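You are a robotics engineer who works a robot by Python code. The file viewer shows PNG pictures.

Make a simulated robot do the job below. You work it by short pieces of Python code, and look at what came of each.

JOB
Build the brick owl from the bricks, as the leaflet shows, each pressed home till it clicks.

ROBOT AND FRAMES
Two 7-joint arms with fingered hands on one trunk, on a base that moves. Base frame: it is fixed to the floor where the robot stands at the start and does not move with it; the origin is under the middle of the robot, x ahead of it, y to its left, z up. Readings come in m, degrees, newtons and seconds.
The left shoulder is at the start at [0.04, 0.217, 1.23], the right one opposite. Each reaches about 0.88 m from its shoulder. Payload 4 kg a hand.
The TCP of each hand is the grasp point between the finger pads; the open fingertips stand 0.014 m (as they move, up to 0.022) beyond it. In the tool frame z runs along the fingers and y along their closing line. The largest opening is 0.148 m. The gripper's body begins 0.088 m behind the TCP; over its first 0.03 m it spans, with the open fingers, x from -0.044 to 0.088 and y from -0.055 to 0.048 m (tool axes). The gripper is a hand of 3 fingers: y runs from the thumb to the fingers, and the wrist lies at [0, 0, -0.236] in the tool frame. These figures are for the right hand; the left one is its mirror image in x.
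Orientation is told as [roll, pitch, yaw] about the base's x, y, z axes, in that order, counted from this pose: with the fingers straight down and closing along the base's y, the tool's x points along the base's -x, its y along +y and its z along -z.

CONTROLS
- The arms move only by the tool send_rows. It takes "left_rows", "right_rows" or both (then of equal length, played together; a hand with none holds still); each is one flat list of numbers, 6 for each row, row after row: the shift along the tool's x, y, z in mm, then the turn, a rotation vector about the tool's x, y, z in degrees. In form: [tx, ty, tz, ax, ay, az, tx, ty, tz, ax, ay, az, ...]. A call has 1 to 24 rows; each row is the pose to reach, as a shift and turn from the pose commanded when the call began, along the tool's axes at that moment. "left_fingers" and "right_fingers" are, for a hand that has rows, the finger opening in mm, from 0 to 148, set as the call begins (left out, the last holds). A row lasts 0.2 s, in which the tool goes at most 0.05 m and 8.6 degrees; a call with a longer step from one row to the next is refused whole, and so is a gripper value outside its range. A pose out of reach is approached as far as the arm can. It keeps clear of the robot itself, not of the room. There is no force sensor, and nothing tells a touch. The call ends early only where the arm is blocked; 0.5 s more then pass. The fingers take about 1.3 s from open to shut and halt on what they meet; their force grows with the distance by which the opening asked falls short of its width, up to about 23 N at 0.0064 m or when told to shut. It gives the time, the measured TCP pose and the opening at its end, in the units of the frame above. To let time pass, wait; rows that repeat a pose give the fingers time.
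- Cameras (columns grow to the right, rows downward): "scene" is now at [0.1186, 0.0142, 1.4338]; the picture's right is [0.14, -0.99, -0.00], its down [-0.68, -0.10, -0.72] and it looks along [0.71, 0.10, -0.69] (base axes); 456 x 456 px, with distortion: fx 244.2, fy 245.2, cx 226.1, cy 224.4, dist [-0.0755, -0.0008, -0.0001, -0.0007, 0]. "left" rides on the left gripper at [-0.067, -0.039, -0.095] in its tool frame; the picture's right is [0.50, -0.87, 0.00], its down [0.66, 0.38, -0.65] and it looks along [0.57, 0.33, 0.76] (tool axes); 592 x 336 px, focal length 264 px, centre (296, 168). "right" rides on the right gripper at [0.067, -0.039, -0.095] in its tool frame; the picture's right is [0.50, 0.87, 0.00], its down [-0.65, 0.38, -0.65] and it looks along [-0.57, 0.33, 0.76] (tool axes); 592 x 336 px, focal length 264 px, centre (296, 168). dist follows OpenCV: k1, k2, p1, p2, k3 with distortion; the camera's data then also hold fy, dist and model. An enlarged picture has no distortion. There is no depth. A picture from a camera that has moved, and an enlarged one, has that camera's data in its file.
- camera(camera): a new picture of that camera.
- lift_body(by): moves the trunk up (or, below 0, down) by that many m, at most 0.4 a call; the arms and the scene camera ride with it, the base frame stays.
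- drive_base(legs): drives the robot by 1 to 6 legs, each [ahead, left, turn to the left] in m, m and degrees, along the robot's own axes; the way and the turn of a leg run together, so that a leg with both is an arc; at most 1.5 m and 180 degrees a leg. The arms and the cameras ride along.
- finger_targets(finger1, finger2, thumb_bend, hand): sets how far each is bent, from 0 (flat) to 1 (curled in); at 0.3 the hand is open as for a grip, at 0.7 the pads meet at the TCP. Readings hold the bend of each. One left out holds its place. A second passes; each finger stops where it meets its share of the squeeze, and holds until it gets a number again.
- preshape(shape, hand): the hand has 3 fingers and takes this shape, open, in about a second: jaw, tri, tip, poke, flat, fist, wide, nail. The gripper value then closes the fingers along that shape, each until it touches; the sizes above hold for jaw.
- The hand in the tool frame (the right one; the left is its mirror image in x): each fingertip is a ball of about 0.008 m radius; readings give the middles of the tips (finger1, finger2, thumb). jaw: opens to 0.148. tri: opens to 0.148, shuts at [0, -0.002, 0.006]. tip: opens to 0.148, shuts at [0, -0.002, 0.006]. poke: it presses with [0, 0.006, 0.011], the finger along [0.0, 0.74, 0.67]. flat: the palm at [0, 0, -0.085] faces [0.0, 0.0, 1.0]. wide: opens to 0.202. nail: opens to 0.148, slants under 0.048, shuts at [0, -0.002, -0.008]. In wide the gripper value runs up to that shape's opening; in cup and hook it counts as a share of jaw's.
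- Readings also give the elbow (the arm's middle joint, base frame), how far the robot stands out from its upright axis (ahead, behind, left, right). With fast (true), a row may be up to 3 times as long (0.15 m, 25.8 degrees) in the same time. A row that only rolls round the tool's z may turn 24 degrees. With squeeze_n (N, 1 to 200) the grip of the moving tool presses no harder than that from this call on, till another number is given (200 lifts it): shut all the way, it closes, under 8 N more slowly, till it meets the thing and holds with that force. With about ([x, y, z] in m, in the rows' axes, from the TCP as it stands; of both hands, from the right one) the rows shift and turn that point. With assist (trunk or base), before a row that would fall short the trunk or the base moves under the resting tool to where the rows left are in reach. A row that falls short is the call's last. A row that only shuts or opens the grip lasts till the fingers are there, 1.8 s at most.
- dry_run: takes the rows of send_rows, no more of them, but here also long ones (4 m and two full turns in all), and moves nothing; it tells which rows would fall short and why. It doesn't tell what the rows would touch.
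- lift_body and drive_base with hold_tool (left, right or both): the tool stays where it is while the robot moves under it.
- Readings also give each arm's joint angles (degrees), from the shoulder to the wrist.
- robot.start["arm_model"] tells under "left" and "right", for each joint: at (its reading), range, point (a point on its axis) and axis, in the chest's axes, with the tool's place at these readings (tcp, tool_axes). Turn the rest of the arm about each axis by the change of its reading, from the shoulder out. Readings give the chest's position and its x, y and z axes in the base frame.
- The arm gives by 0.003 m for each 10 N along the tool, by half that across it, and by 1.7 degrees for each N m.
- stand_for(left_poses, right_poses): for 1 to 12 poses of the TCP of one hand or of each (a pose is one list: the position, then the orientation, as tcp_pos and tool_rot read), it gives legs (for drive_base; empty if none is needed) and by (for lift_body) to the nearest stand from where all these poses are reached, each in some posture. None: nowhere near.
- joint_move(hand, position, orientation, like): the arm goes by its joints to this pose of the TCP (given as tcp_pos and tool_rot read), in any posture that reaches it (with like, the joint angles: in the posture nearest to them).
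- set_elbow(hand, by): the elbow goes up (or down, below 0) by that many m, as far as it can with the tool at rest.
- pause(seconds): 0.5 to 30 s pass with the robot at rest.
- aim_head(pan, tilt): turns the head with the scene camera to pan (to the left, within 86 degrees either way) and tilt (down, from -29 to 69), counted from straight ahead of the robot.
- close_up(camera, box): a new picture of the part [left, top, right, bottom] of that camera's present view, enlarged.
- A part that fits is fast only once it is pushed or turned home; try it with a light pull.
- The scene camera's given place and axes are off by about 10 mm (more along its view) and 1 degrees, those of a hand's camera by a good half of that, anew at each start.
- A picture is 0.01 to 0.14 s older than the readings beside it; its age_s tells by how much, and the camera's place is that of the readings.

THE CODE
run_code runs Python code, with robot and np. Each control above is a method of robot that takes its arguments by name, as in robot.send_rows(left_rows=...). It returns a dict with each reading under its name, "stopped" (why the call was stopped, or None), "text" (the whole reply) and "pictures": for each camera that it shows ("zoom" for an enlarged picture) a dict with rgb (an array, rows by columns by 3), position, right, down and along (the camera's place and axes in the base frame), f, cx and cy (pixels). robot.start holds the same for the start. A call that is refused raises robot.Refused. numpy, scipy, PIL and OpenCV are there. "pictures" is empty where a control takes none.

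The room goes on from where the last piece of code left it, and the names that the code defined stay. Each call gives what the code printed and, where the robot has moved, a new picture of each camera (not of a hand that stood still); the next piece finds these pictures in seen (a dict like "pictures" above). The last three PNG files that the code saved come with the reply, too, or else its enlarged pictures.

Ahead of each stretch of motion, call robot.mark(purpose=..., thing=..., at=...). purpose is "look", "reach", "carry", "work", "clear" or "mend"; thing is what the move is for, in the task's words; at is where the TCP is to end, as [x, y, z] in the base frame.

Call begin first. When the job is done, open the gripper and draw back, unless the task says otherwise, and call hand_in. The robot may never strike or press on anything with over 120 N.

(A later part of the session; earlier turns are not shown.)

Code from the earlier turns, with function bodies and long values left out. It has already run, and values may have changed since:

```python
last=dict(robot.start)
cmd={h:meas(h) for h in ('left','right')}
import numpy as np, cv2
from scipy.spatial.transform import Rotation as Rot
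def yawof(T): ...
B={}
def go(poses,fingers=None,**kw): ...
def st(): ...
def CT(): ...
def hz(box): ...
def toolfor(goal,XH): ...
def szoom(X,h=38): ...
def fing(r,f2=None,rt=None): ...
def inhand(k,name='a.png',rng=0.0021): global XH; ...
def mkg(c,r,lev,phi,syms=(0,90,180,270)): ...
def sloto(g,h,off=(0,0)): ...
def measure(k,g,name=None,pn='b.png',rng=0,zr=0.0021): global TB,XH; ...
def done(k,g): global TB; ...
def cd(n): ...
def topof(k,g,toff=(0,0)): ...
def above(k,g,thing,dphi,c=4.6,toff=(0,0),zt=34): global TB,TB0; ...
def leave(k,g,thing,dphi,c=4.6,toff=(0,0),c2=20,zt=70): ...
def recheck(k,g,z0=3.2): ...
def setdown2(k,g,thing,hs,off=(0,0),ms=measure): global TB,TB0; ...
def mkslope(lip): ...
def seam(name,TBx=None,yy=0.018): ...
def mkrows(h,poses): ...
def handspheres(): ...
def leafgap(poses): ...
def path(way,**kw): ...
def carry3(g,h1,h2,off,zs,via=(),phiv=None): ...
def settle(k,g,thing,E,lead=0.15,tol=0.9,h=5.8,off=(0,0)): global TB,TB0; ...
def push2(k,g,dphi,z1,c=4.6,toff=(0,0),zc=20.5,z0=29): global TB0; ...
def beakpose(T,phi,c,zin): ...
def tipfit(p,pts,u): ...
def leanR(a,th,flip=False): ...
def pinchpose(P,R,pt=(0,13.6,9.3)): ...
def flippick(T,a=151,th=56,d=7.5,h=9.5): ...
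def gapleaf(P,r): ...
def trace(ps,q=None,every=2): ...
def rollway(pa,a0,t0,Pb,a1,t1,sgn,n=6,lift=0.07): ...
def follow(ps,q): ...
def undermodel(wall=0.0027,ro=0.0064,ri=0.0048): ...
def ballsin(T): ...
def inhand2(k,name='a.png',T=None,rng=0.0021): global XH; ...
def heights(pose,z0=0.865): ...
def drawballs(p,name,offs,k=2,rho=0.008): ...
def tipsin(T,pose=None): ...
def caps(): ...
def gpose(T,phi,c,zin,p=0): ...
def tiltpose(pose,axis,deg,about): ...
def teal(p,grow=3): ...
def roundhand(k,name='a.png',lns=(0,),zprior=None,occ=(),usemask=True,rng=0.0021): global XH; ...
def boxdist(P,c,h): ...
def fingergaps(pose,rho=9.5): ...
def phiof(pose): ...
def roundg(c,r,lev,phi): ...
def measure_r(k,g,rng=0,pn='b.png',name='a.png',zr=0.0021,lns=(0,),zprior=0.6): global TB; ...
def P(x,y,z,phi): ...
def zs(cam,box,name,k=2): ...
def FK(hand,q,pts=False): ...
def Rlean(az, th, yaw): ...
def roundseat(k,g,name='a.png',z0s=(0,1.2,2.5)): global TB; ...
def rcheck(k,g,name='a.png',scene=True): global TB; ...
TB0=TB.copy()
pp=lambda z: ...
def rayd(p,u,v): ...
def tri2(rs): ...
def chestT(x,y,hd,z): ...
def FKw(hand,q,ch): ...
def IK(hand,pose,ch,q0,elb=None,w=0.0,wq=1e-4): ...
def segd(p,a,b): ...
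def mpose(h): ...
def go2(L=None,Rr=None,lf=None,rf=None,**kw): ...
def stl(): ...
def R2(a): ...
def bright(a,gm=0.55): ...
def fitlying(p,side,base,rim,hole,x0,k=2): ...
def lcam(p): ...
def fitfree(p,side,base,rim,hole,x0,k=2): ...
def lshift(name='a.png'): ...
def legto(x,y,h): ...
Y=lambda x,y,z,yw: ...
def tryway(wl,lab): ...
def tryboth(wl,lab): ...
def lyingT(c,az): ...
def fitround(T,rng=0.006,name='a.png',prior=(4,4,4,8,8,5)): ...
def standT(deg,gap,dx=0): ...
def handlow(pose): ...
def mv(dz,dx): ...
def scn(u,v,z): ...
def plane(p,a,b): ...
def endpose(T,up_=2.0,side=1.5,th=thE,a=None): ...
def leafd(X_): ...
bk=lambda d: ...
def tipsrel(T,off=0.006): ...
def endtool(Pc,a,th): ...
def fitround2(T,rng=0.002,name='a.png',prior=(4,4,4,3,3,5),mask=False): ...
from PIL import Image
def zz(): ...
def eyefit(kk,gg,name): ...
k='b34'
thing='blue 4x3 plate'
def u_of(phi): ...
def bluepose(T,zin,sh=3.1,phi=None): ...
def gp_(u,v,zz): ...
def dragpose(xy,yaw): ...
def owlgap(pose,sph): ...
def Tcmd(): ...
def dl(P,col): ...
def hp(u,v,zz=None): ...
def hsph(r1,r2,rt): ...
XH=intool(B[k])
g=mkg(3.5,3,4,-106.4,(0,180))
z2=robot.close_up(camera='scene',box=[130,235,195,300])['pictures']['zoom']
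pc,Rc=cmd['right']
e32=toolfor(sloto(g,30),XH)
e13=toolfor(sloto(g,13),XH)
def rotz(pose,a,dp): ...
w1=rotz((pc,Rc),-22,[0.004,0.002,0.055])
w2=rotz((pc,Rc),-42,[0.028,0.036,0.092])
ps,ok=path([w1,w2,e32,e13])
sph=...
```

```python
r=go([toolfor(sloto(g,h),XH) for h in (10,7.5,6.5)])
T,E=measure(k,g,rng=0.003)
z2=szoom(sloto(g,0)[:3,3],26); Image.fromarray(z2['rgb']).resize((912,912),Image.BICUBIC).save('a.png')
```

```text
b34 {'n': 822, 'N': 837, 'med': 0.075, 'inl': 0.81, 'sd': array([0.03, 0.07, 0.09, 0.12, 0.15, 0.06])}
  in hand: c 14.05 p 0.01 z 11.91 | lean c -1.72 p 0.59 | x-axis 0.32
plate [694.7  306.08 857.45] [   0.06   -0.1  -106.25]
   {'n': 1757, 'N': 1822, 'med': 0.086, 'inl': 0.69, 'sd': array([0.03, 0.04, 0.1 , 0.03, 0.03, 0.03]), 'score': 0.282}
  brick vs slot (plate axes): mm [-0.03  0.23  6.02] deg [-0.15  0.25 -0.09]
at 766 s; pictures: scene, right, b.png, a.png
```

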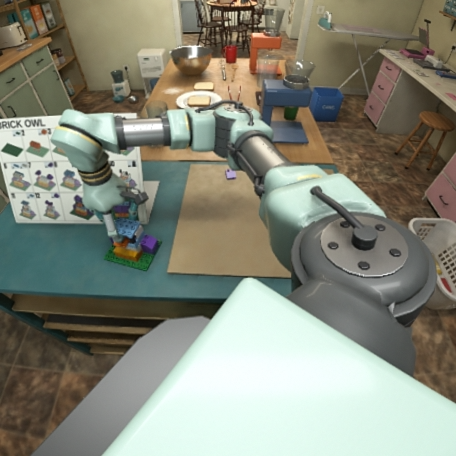

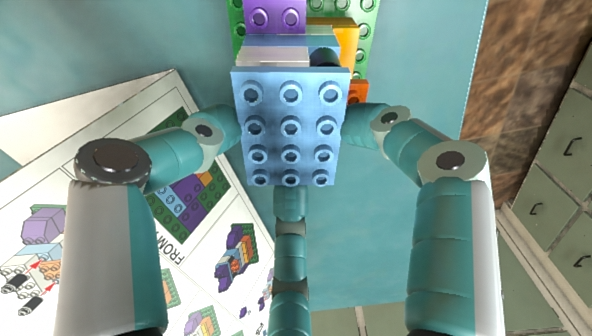

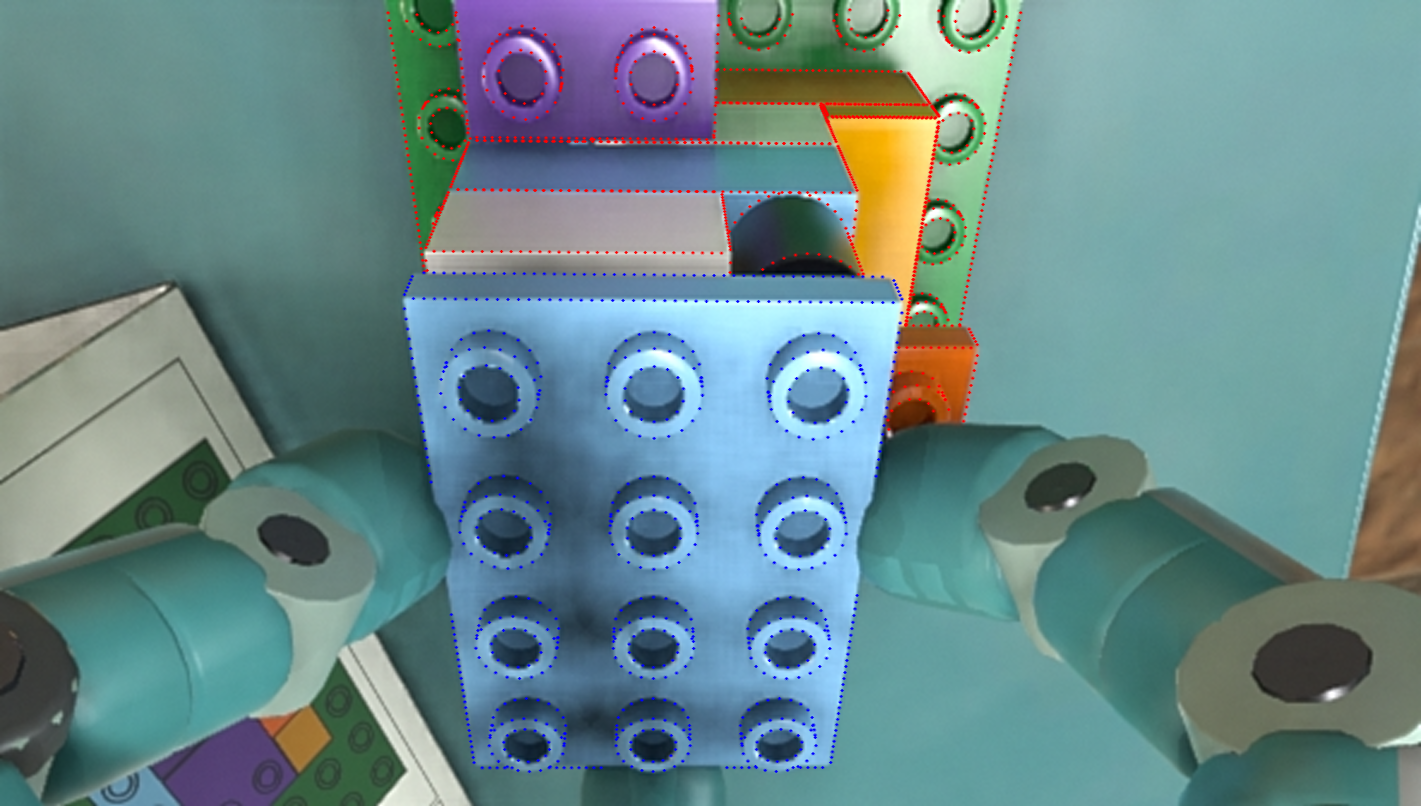

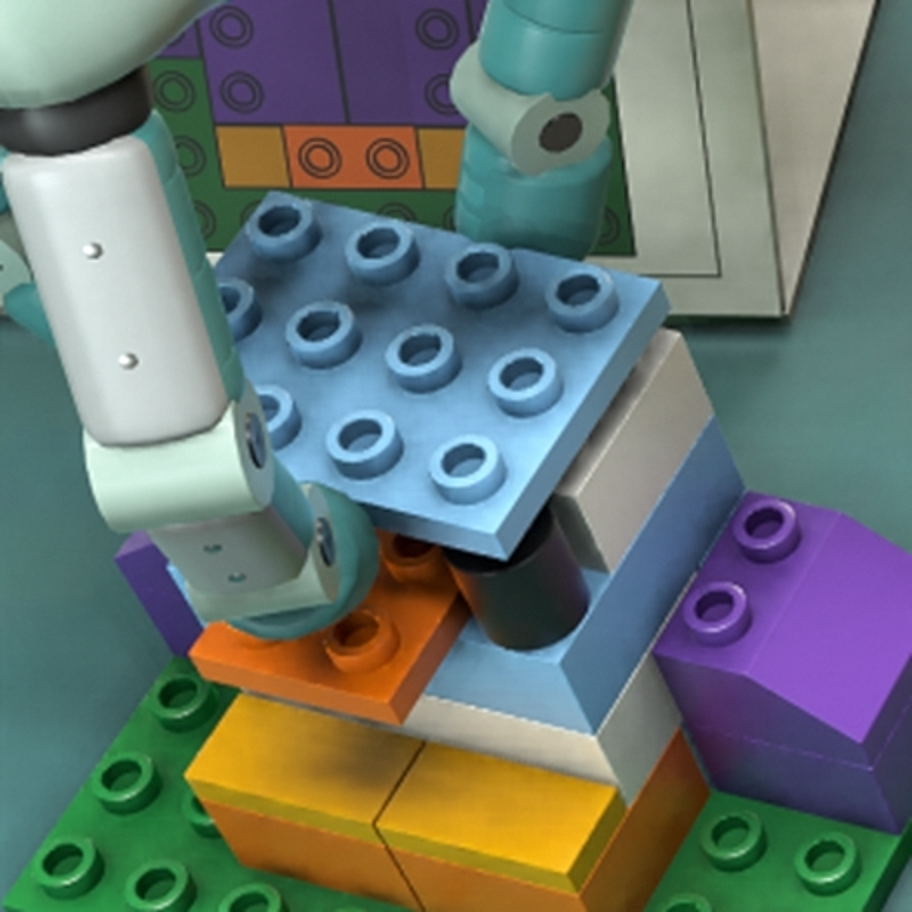

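```python
res=setdown2(k,g,thing,[4.4,3.0,1.6,0.8,0.8])
print(res if not isinstance(res,tuple) else [np.round(x,3) if np.ndim(x)<2 else '' for x in res])
z2=szoom(sloto(g,0)[:3,3],26); Image.fromarray(z2['rgb']).resize((912,912),Image.BICUBIC).save('a.png')
```

```text
tcp [706.8 317.2 954.9] err [0.6 0.  1.7] roterr [-0.15  0.19  0.25] rot [1.3, -0.9, 44.3] w 0.0447 bend [0.56, 0.61, 0.55]
 tips r [35.4 24.4 33.2] z [5.7 6.3 6.2] q [75.4, 42.9, -74.7, 101.0, -139.3, 117.2, 114.9] t 767.0
b34 {'n': 827, 'N': 841, 'med': 0.081, 'inl': 0.8, 'sd': array([0.03, 0.07, 0.09, 0.12, 0.16, 0.06])}
  in hand: c 14.01 p -0.03 z 10.65 | lean c -1.20 p 0.69 | x-axis 0.66
plate [694.92 306.54 855.37] [   0.08    0.21 -106.59]
   {'n': 1834, 'N': 1870, 'med': 0.099, 'inl': 0.66, 'sd': array([0.03, 0.04, 0.1 , 0.03, 0.03, 0.03]), 'score': 0.285}
  brick vs slot (plate axes): mm [-0.01  0.01  4.13] deg [ 0.07  0.21 -0.  ]
force ~ 6.9
['', np.float64(6.923)]
at 767 s; pictures: scene, right, b.png, a.png
```

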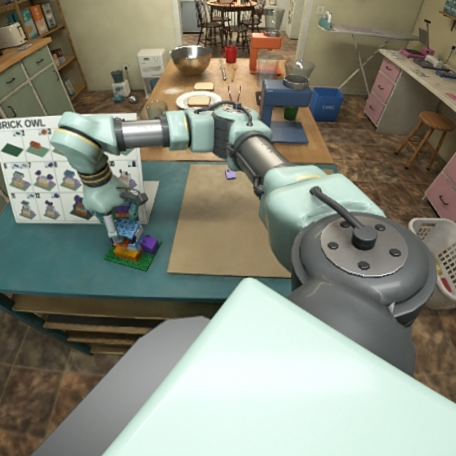

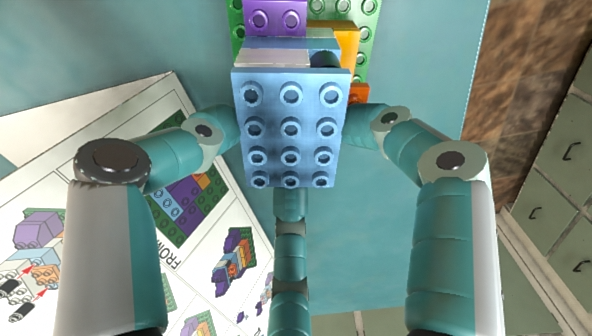

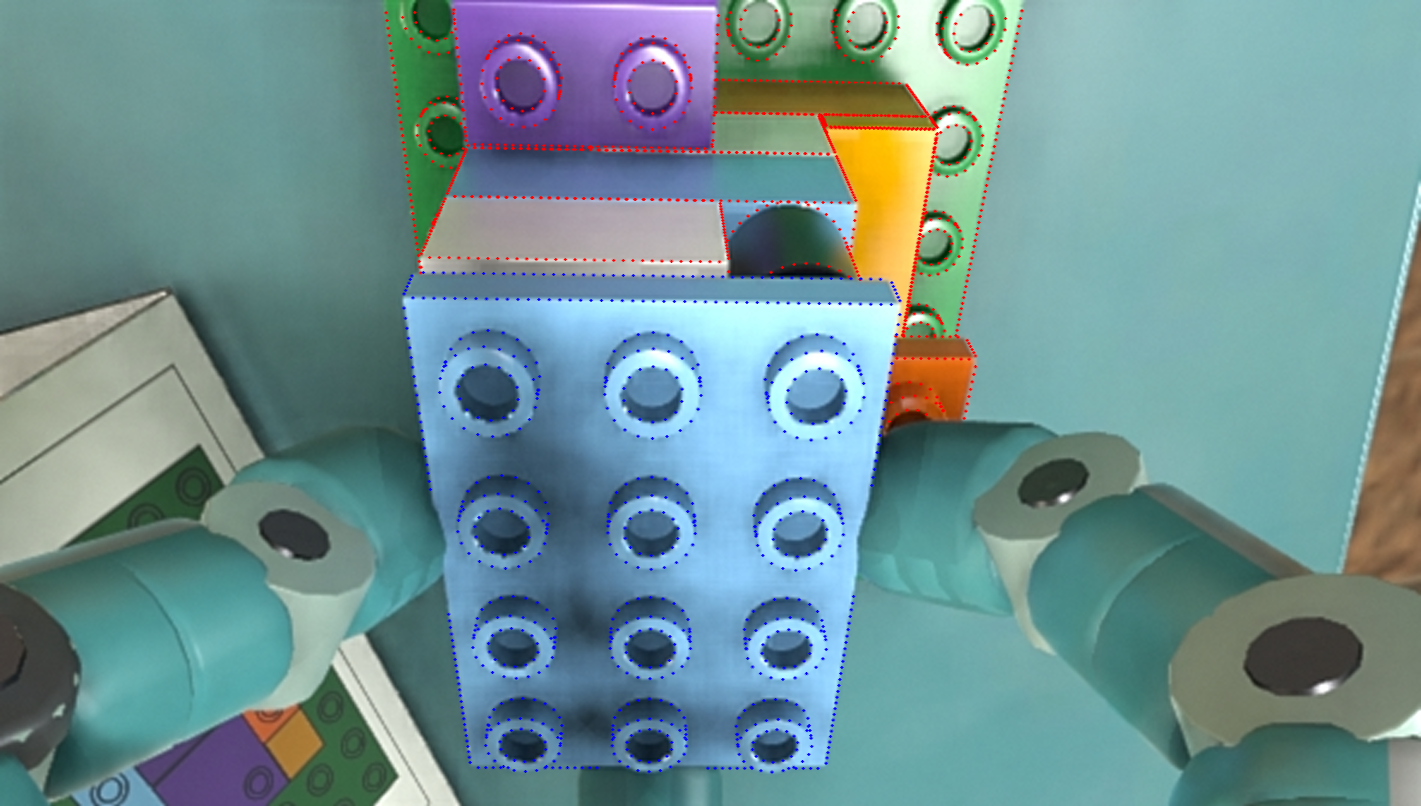

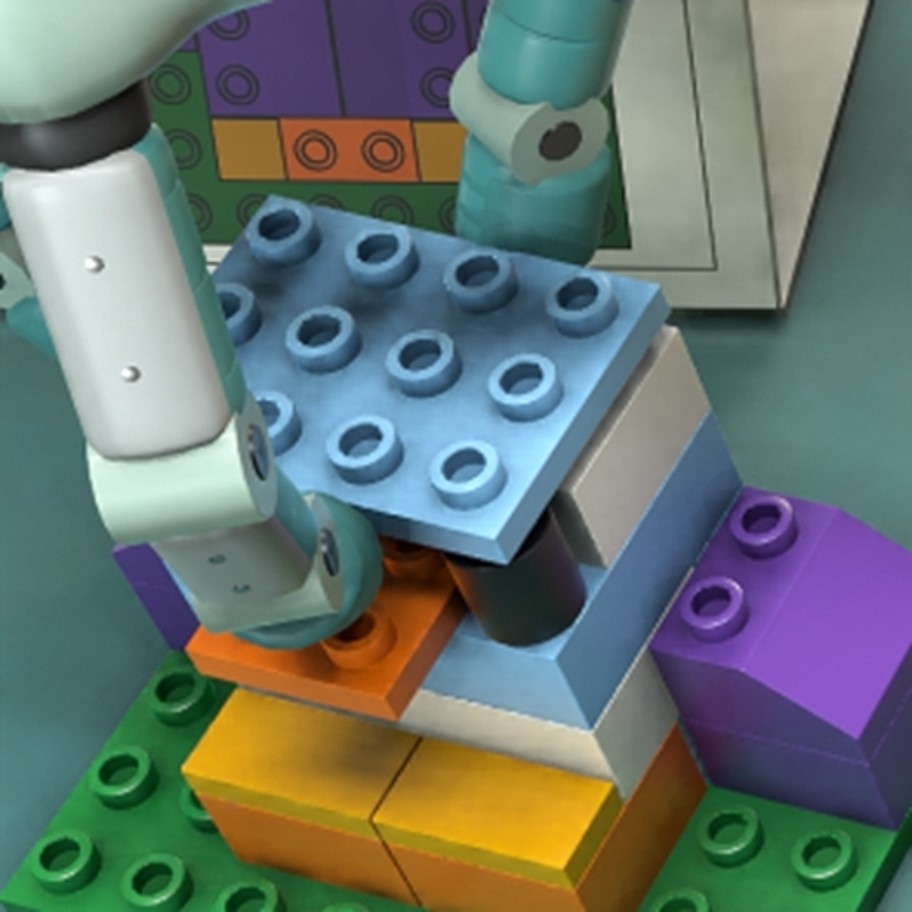

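```python
TB=TB0.copy()
print(np.round(TB[:3,3]*1000,1))
print(np.round(topof(k,g)*1000,1) if True else '')
```

```text
[694.7 306.1 857.4]
[702.3 304.  946.5]
at 767 s; pictures: none, as the robot has not moved
```

```python
for n in ['above','push2','leave','release','fing','recheck','seat']:
    print('==',n); cd(n)
```

```text
== above
above (k, g, thing, dphi, c=4.6, toff=(0, 0), zt=34) : level + NULL TB call1 ->TB; robot .mark 'work' thing presspose + NULL topof + NULL k, g toff call3 yawof + NULL TB call1 dphi + c 21 call4 0 [] get_iter v swap list0 swap get_iter for_iter ->v; float + NULL v call1 list_append jump_backward end_for ; swap ->v; ('purpose', 'thing', 'at') call_kw ; overtop + NULL topof + NULL k, g toff call3 yawof + NULL TB call1 dphi + c, zt ('c', 'zt') call_kw ; check + NULL k, g Txy + NULL 0 0 0.0033 0 call4 0.006 'a.png' ('rng', 'name') call_kw ->E; level + NULL TB call1 ->TB; TB .copy call0 ->TB0; E return_value swap ; swap ->v; reraise 

== push2
push2 (k, g, dphi, z1, c=4.6, toff=(0, 0), zc=20.5, z0=29) : fing + NULL 8 call1 ; np .hypot last 'right_fingertips' [] 0 [] None 2 binary_slice call_function_ex 1000.0 * ->r1; topof + NULL k, g toff call3 ->top; yawof + NULL TB call1 dphi + ->phi; presspose + NULL top, phi c, z0 call4 ->a; presspose + NULL top, phi c, z1 call4 ->b; go + NULL lin + NULL cmd 'right' [] a 0.012 r1 12 bool(<) pop_jump_if_false 1 jump_forward 3 ('step', 'n') call_kw lin + NULL a, b 0.004 ('step',) call_kw + b, b list2 + call1 ; st + NULL call0 ; zc, z1 - ->exp; up + NULL TB0 exp unary_negative call2 ->('Tg', 'Tg'); None 2 slice2 3 tuple2 copy copy [] np .array last 'right_tcp_pos' [] call1 cmd 'right' [] 0 [] - list0 (-0.001, -0.001, 0) list_extend - None 2 binary_slice unary_negative 0.7 * += swap swap ->None; seeplate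 + NULL Tg MD kinds k [] [] Tg np .linalg .inv TB call1 @ slot + NULL g call_function_ex @ tuple2 None 0.0042 0.004 (-1, 0, 1) ('name', 'zr', 'rng', 'da') call_kw ->TBp; TB0 (2, 3) [] TBp (2, 3) [] - 0.0003 / ->f; intool + NULL TBp np .linalg .inv TB call1 @ slot + NULL g call_function_ex @ call1 ; print + NULL 'force' round + NULL f 1 call2 call2 ; f return_value 

== leave
leave (k, g, thing, dphi, c=4.6, toff=(0, 0), c2=20, zt=70) : topof + NULL k, g toff call3 ->top; yawof + NULL TB call1 dphi + ->phi; robot .mark 'clear' thing presspose + NULL top, phi c2, zt call4 0 [] get_iter v swap list0 swap get_iter for_iter ->v; float + NULL v call1 list_append jump_backward end_for ; swap ->v; ('purpose', 'thing', 'at') call_kw ; backoff + NULL top, phi c, c2 zt ('c', 'c2', 'zt') call_kw ; check + NULL k, g np .eye 4 call1 0.007 ('rng',) call_kw ; seat + NULL k, g call2 return_value swap ; swap ->v; reraise 

== release
release (upmm, r) : cmd 'right' [] unpack_sequence ->('p0', 'R'); go + NULL p0 0 0 upmm 0.001 * list3 + R tuple2 list1 2 * call1 ; fing + NULL r call1 ; return_const 

== fing
fing (r, f2=None, rt=None) : dict + NULL bend + NULL r call1 bend + NULL rt pop_jump_if_not_none r jump_forward rt call1 'right' ('finger1', 'thumb_bend', 'hand') call_kw ->a; f2 pop_jump_if_none f2, a 'finger2' ->None; upd + NULL robot .finger_targets () map0 a dict_merge call_function_ex call1 return_value 

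== recheck
recheck (k, g, z0=3.2) : MD kinds k [] [] ->m; up + NULL slot + NULL g call_function_ex z0 call2 ->T; assembly + NULL call0 1 None binary_slice get_iter mm To swap list0 swap get_iter for_iter unpack_sequence ->('mm', 'To'); mm TB To @ tuple2 list_append jump_backward end_for ; ->occ; ->mm; ->To; look + NULL m, T 14 call3 ->p; fit + NULL m, T p list1 kinds k [] 'round' bool(==) pop_jump_if_false range + NULL 5 call1 jump_forward range + NULL 6 call1 occ (0.8, 0.6, 0.5, 0.4) (2, 2, 2, 3, 3, 3) ('free', 'occ', 'rgs', 'prior') call_kw unpack_sequence ->('T', 'info'); print + NULL info call1 ; relerr + NULL T slot + NULL g call_function_ex call2 return_value swap ; swap ->To; ->mm; reraise 

== seat
seat (k, g, scene=True, name='c.png') : MD kinds k [] [] ->m; np .linalg .inv TB call1 slot + NULL g call_function_ex @ ->L_; assembly + NULL call0 1 None binary_slice get_iter mm To swap list0 swap get_iter for_iter unpack_sequence ->('mm', 'To'); mm TB To @ tuple2 list_append jump_backward end_for ; ->occ; ->mm; ->To; 'hand' look + NULL m slot + NULL g call_function_ex 10 call3 list1 tuple2 list1 ->views; scene to_bool pop_jump_if_false sceneplate + NULL m, L_ tuple2 list1 call1 unpack_sequence ->('Ts_', 'ps'); ->info; print + NULL 'scene plate' info 'med' [] info 'inl' [] SCOFF 0 [] call4 ; name to_bool pop_jump_if_false overlay + NULL ps 0 [] assembly + NULL call0 m, L_ tuple2 list1 + get_iter mm To swap list0 swap get_iter for_iter unpack_sequence ->('mm', 'To'); mm, Ts_ To @ tuple2 list_append jump_backward end_for ; swap ->To; ->mm; name 2.6 (255, 0, 0) list1 len + NULL assembly + NULL call0 call1 * (0, 0, 255) list1 + ('k', 'cols') call_kw ; TB np .linalg .inv Ts_ call1 @ ->('D', 'ps'); get_iter p swap list0 swap get_iter for_iter ->p; withcam + NULL p, D camT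 + NULL p call1 @ call2 list_append jump_backward end_for ; ->q; ->p; q get_iter for_iter ->p; caps + NULL call0 p 'caps' ->None; jump_backward end_for ; views 'scene' q tuple2 'both' views 0 [] 1 [] q + tuple2 list2 += ->views; views get_iter extended_arg for_iter unpack_sequence ->n; ->ps; None ->best; (0, 1.2, 2.5) get_iter for_iter ->z0; fit + NULL m up + NULL slot + NULL g call_function_ex z0 call2 ps (2, 3, 4) occ (1, 0.8, 0.6, 0.5) (1, 1, 5, 5, 5, 1) ('free', 'occ', 'rgs', 'prior') call_kw unpack_sequence ->T; ->info; score + NULL m np .eye 4 call1 tuple2 list1 T ps, occ call4 0 [] ->s; best pop_jump_if_none s best 0 [] bool(>) pop_jump_if_true jump_backward s T info tuple3 ->best; jump_backward end_for ; np .linalg .inv slot + NULL g call_function_ex call1 best 1 [] @ ->E; app + NULL E (-1, 1) get_iter x y swap list0 swap get_iter for_iter ->x; (-1, 1) get_iter get_iter for_iter ->y; x m .a * y m .b * 0 tuple3 list_append jump_backward end_for ; jump_backward end_for ; swap ->y; ->x; call2 None None slice2 2 tuple2 [] 1000 * ->cz; print + NULL '  seat' n 'z %.2f' E (2, 3) [] 1000 * % 'corners' cz .round 2 call1 'n' best 2 [] 'n' [] 'med' best 2 [] .get 'med' call1 call9 ; extended_arg jump_backward end_for ; E (2, 3) [] 1000 * cz tuple2 return_value swap ; swap ->To; ->mm; reraise swap ; swap ->To; ->mm; reraise swap ; swap ->p; reraise swap ; swap ->y; ->x; reraise
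at 767 s; pictures: none, as the robot has not moved
```

```python
robot.mark(purpose='clear',thing=thing,at=list(np.round(cmd['right'][0]+[0,0,0.025],3)))
pc,Rc=cmd['right']
r=go([(pc+np.array([0,0,0.002]),Rc)]*2,squeeze_n=200)
fing(43,f2=0)
print(last['right_fingertips'],last['right_shape'])
TB=TB0.copy()
E=above(k,g,thing,0,4.6,(0,1.5))
recheck(k,g,3.5)
```

```text
[[0.0376, 0.0218, 0.0057], [-0.0792, 0.0452, 0.0], [0.0004, -0.0426, 0.0059]] fingers
plate [695.04 305.67 856.99] [   0.07    0.01 -106.3 ]
   {'n': 2548, 'N': 2626, 'med': 0.103, 'inl': 0.65, 'sd': array([0.02, 0.03, 0.07, 0.03, 0.03, 0.02]), 'score': 0.308}
b34 {'n': 871, 'N': 894, 'med': 0.07, 'inl': 0.84, 'sd': array([0.03, 0.07, 0.11, 0.13, 0.17, 0.06]), 'score': 0.294}
  brick vs slot: mm [ 0.17 -0.05  4.54] deg [ 0.51  0.15 -0.07]
{'n': 876, 'N': 894, 'med': 0.071, 'inl': 0.86, 'sd': array([0.03, 0.07, 0.11, 0.13, 0.16, 0.06])}
  brick vs slot: mm [ 0.26 -0.15  4.62] deg [ 0.5   0.07 -0.07]
at 771 s; pictures: scene, right, a.png
```

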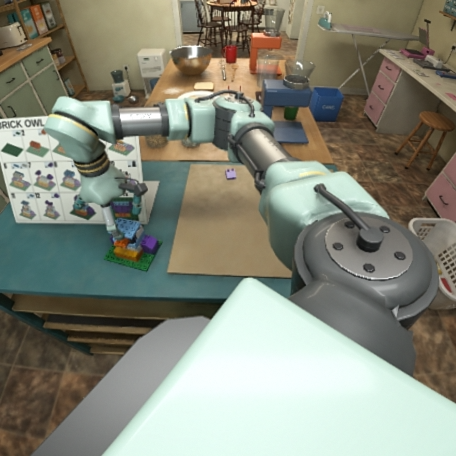

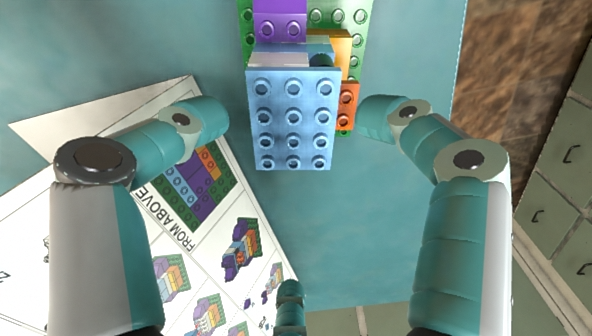

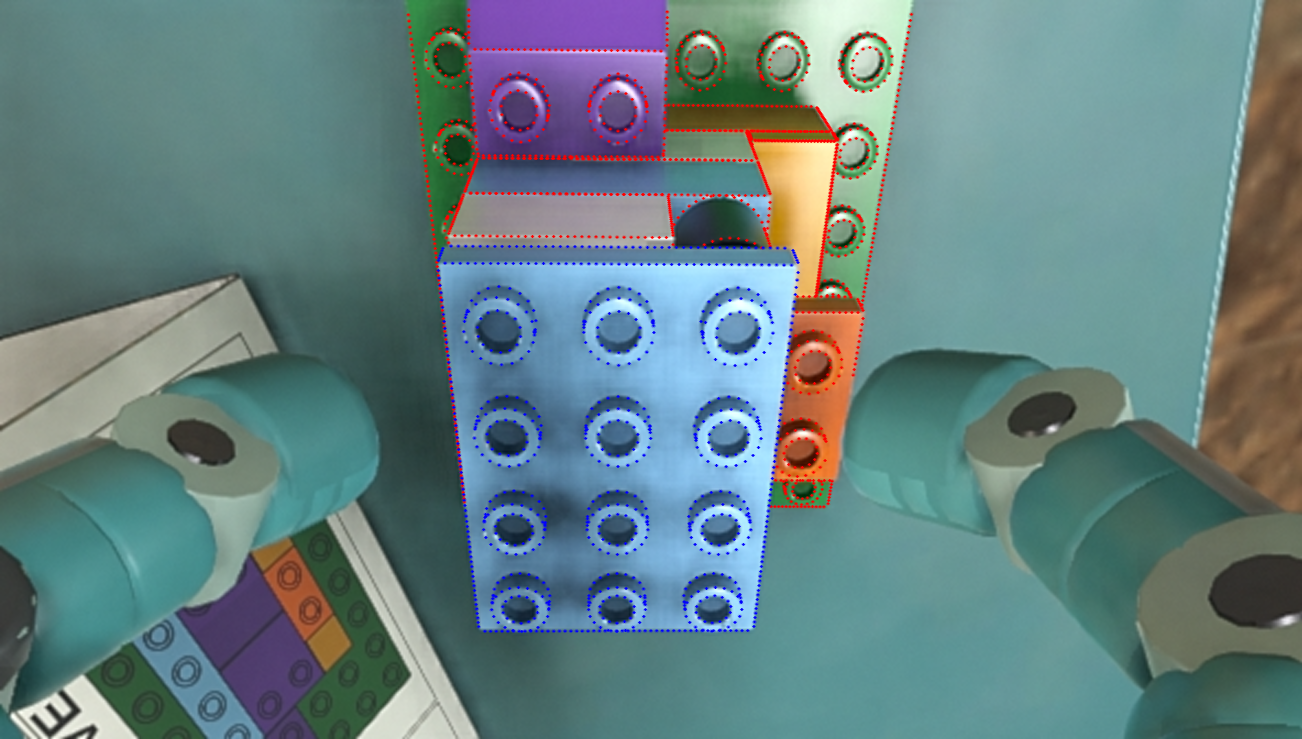

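```python
f=push2(k,g,0,2.0,4.6,(0,1.5),zc=20.4,z0=29)
z2=szoom(sloto(g,0)[:3,3],26); Image.fromarray(z2['rgb']).resize((912,912),Image.BICUBIC).save('a.png')
p_=hz([200,20,390,200]); Image.fromarray(p_['rgb']).resize((1184,672),Image.BICUBIC).save('b.png')
```

```text
tcp [704.5 308.8 963.7] err [-0.9  1.4 15.7] roterr [ 0.21 -0.08 -0.3 ] rot [0.1, -0.2, 43.4] w 0.0 bend [0.7, 0.05, 0.71]
 tips r [  6.9 110.1   8.4] z [  6.5 -12.2   6. ] q [76.7, 43.2, -75.5, 101.2, -139.0, 119.2, 114.6] t 774.6
plate [695.79 304.49 841.03] [   0.02   -0.25 -106.13]
   {'n': 2347, 'N': 2436, 'med': 0.105, 'inl': 0.64, 'sd': array([0.02, 0.03, 0.07, 0.03, 0.03, 0.03]), 'score': 0.29}
  in hand: c 5.14 p 0.47 z 24.36 | lean c -0.25 p 0.02 | x-axis -0.17
force 53.2
at 775 s; pictures: scene, right, a.png, b.png
```

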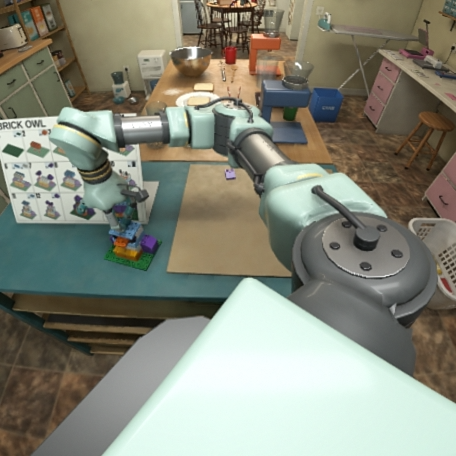

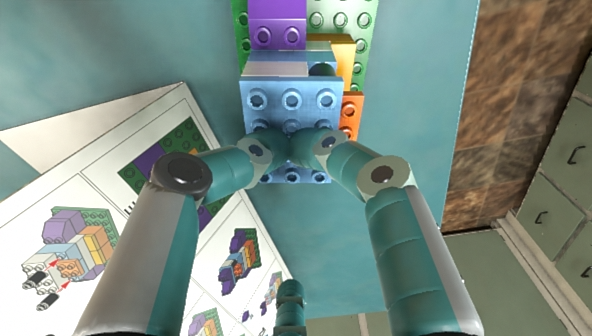

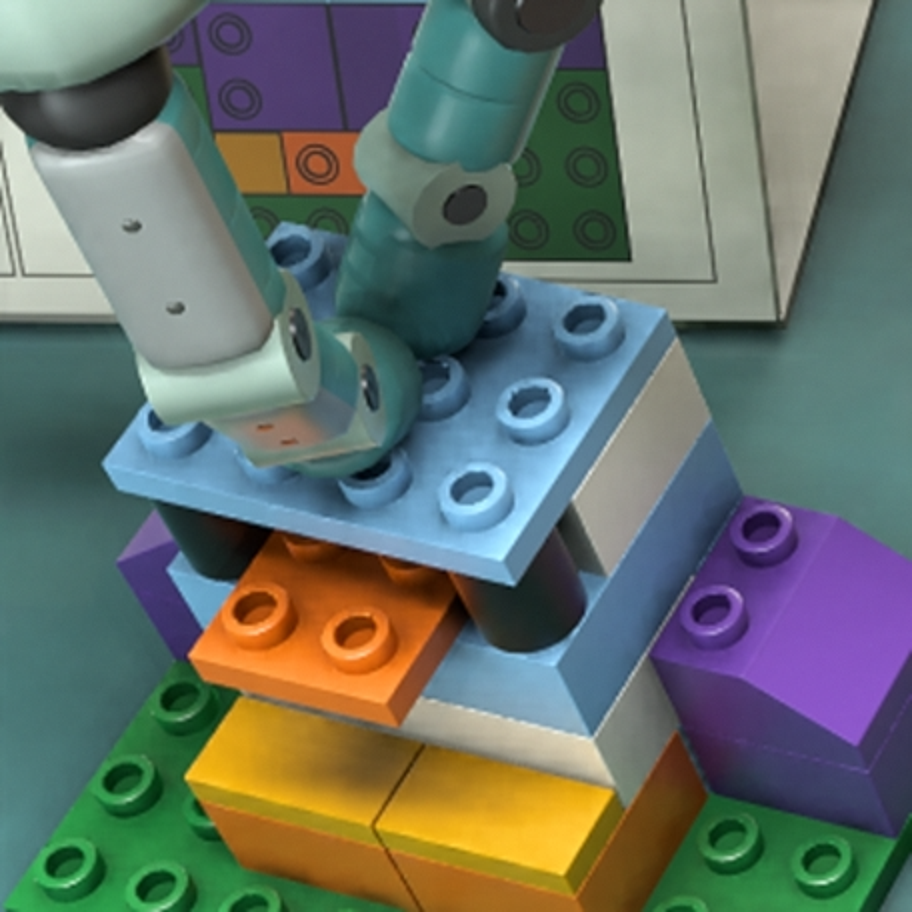

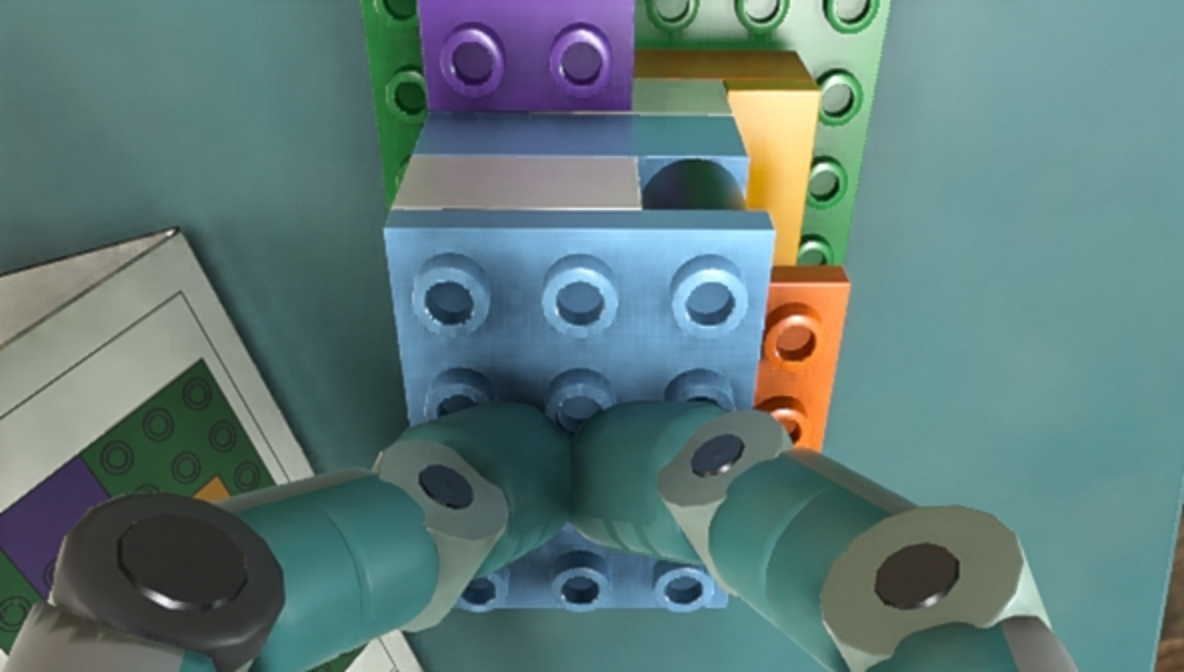

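```python
pc,Rc=cmd['right']
r=go([(pc-np.array([0,0,d]),Rc) for d in (0.002,0.004,0.004)])
st()
TB=TB0.copy()
res=leave(k,g,thing,0,4.6,(0,1.5))
```

```text
tcp [704.4 309.  963.8] err [-1.   1.6 19.8] roterr [ 0.35 -0.08 -0.29] rot [0.2, -0.3, 43.4] w 0.0 bend [0.7, 0.05, 0.71]
 tips r [  6.9 110.1   8.4] z [  6.5 -12.2   5.9] q [76.7, 43.2, -75.4, 101.1, -139.0, 119.1, 114.6] t 775.3
plate [695.94 305.98 857.1 ] [   0.2    -0.   -106.49]
   {'n': 1746, 'N': 1812, 'med': 0.09, 'inl': 0.7, 'sd': array([0.02, 0.03, 0.08, 0.03, 0.03, 0.03]), 'score': 0.252}
b34 {'n': 883, 'N': 894, 'med': 0.069, 'inl': 0.84, 'sd': array([0.04, 0.06, 0.14, 0.17, 0.22, 0.05]), 'score': 0.305}
  brick vs slot: mm [ 0.23 -0.01  1.2 ] deg [ 0.19 -0.27  0.09]
scene plate 0.146 0.5 [-0.0039  0.0035  0.0152]
  seat hand z 0.79 corners [0.8  1.01 0.57 0.79] n 881 med 0.085
  seat scene z 0.15 corners [0.12 0.07 0.23 0.18] n 1879 med 0.12
  seat both z 0.25 corners [0.15 0.26 0.24 0.35] n 2755 med 0.121
at 777 s; pictures: scene, right, b.png, c.png
```

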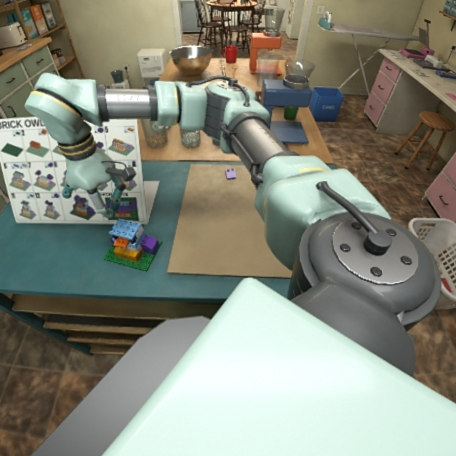

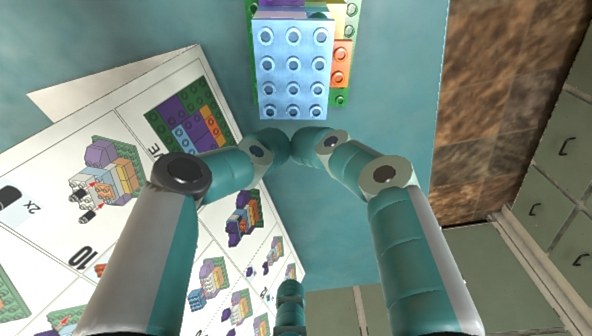

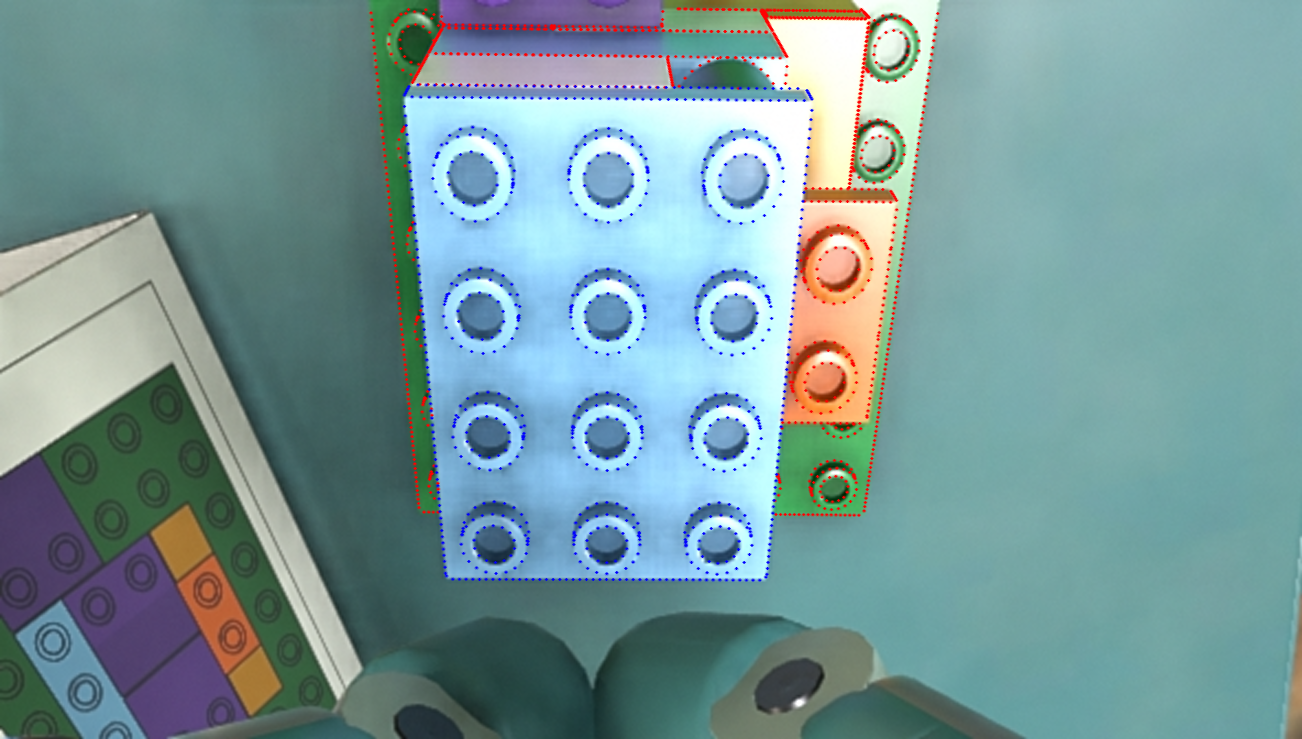

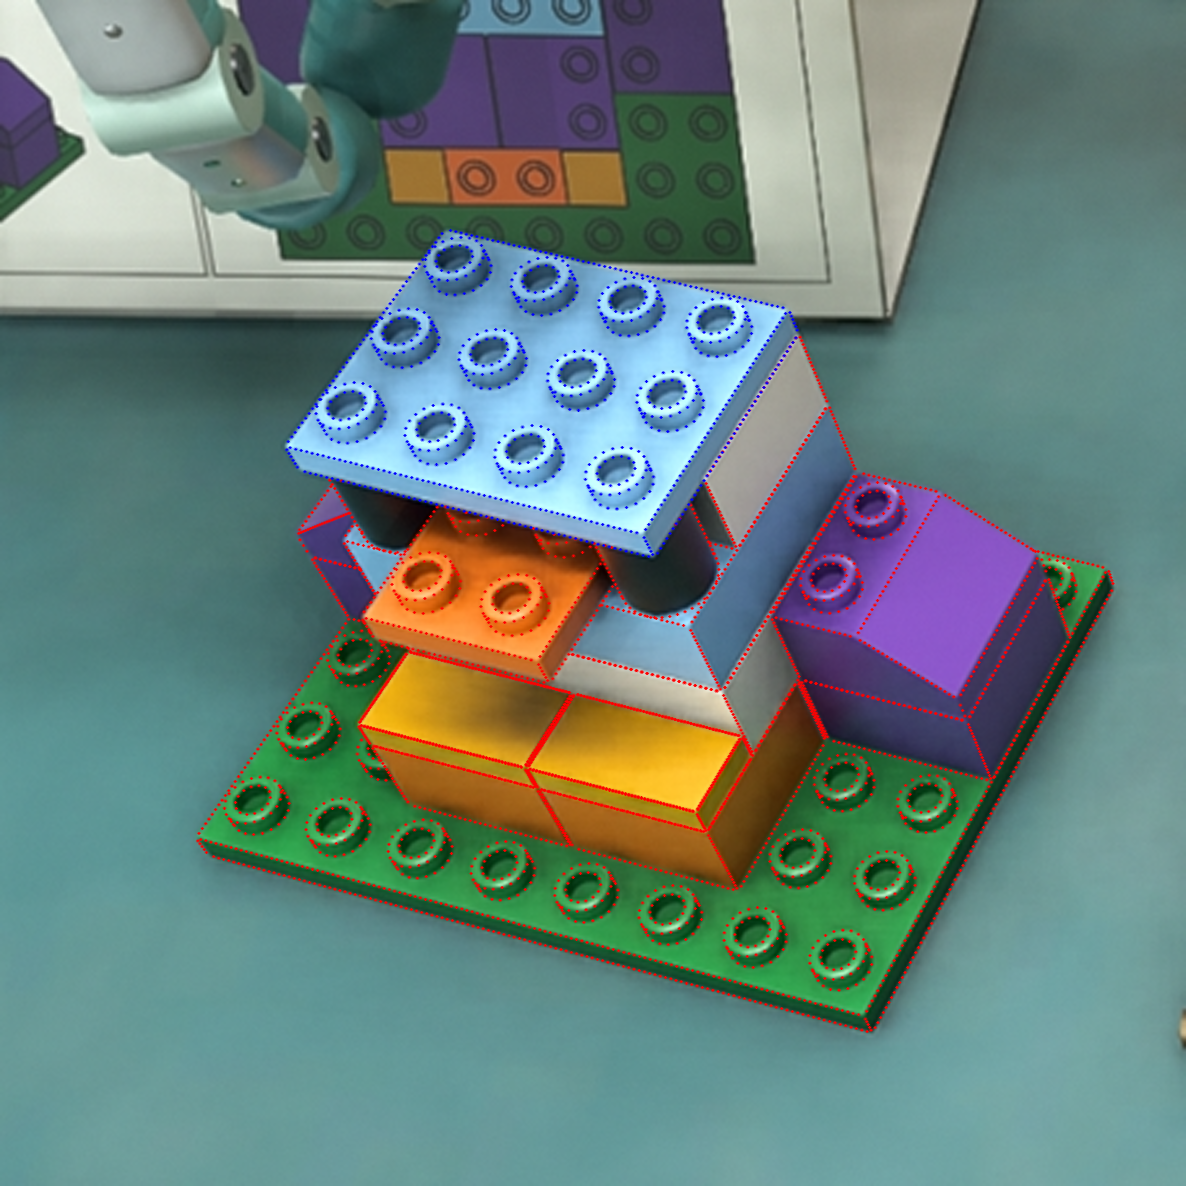

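```python
Xs=(TB@np.array([0.032,0.008,0.075,1]))[:3]
z2=szoom(Xs,11); Image.fromarray(z2['rgb']).resize((912,912),Image.BICUBIC).save('a.png')
Xs=(TB@np.array([0.0,-0.016,0.075,1]))[:3]
z2=szoom(Xs,18); Image.fromarray(bright(z2['rgb'],0.7) if True else z2['rgb']).resize((912,912),Image.BICUBIC).save('b.png')
```

```text
at 777 s; pictures: a.png, b.png
```

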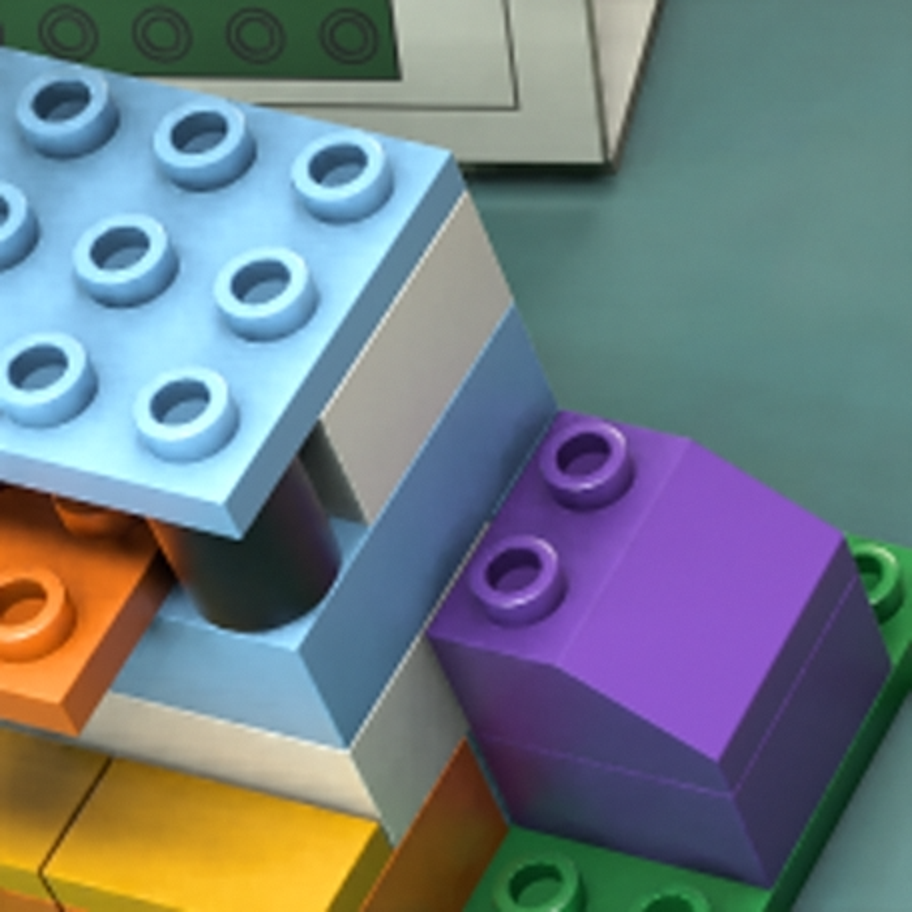

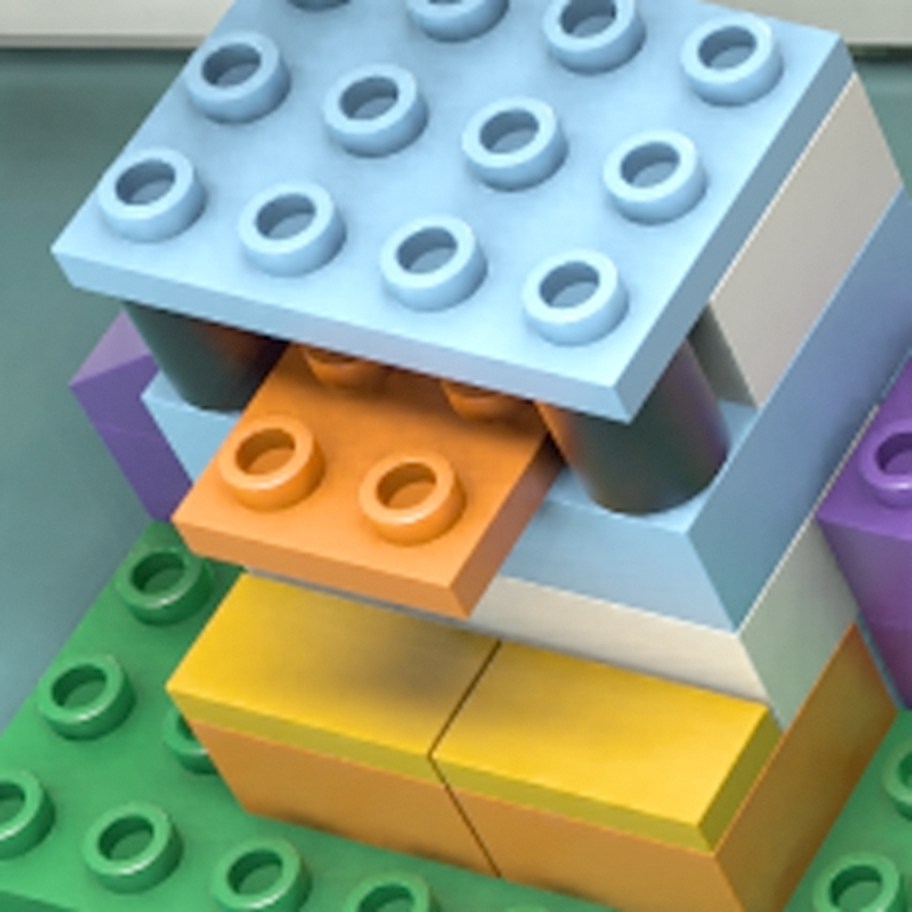

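```python
done(k,g)
z2=robot.close_up(camera='scene',box=[62,186,102,226])['pictures']['zoom']; Image.fromarray(z2['rgb']).resize((912,912),Image.BICUBIC).save('a.png')
p_=hz([120,60,260,200]); Image.fromarray(p_['rgb']).resize((1184,672),Image.BICUBIC).rotate(-150,expand=True).save('b.png')
p_=hz([180,180,310,300]); Image.fromarray(p_['rgb']).resize((1184,672),Image.BICUBIC).rotate(-150,expand=True).save('c.png')
for kk in ('slopeA','slopeB'): print(kk,np.round(B[kk][:3,3]*1000,1),yawof(B[kk]))
```

```text
slopeA [990.3  34.9 864.3] -170.154100805124
slopeB [ 929. -217.  864.] -92.5
at 777 s; pictures: a.png, b.png, c.png
```

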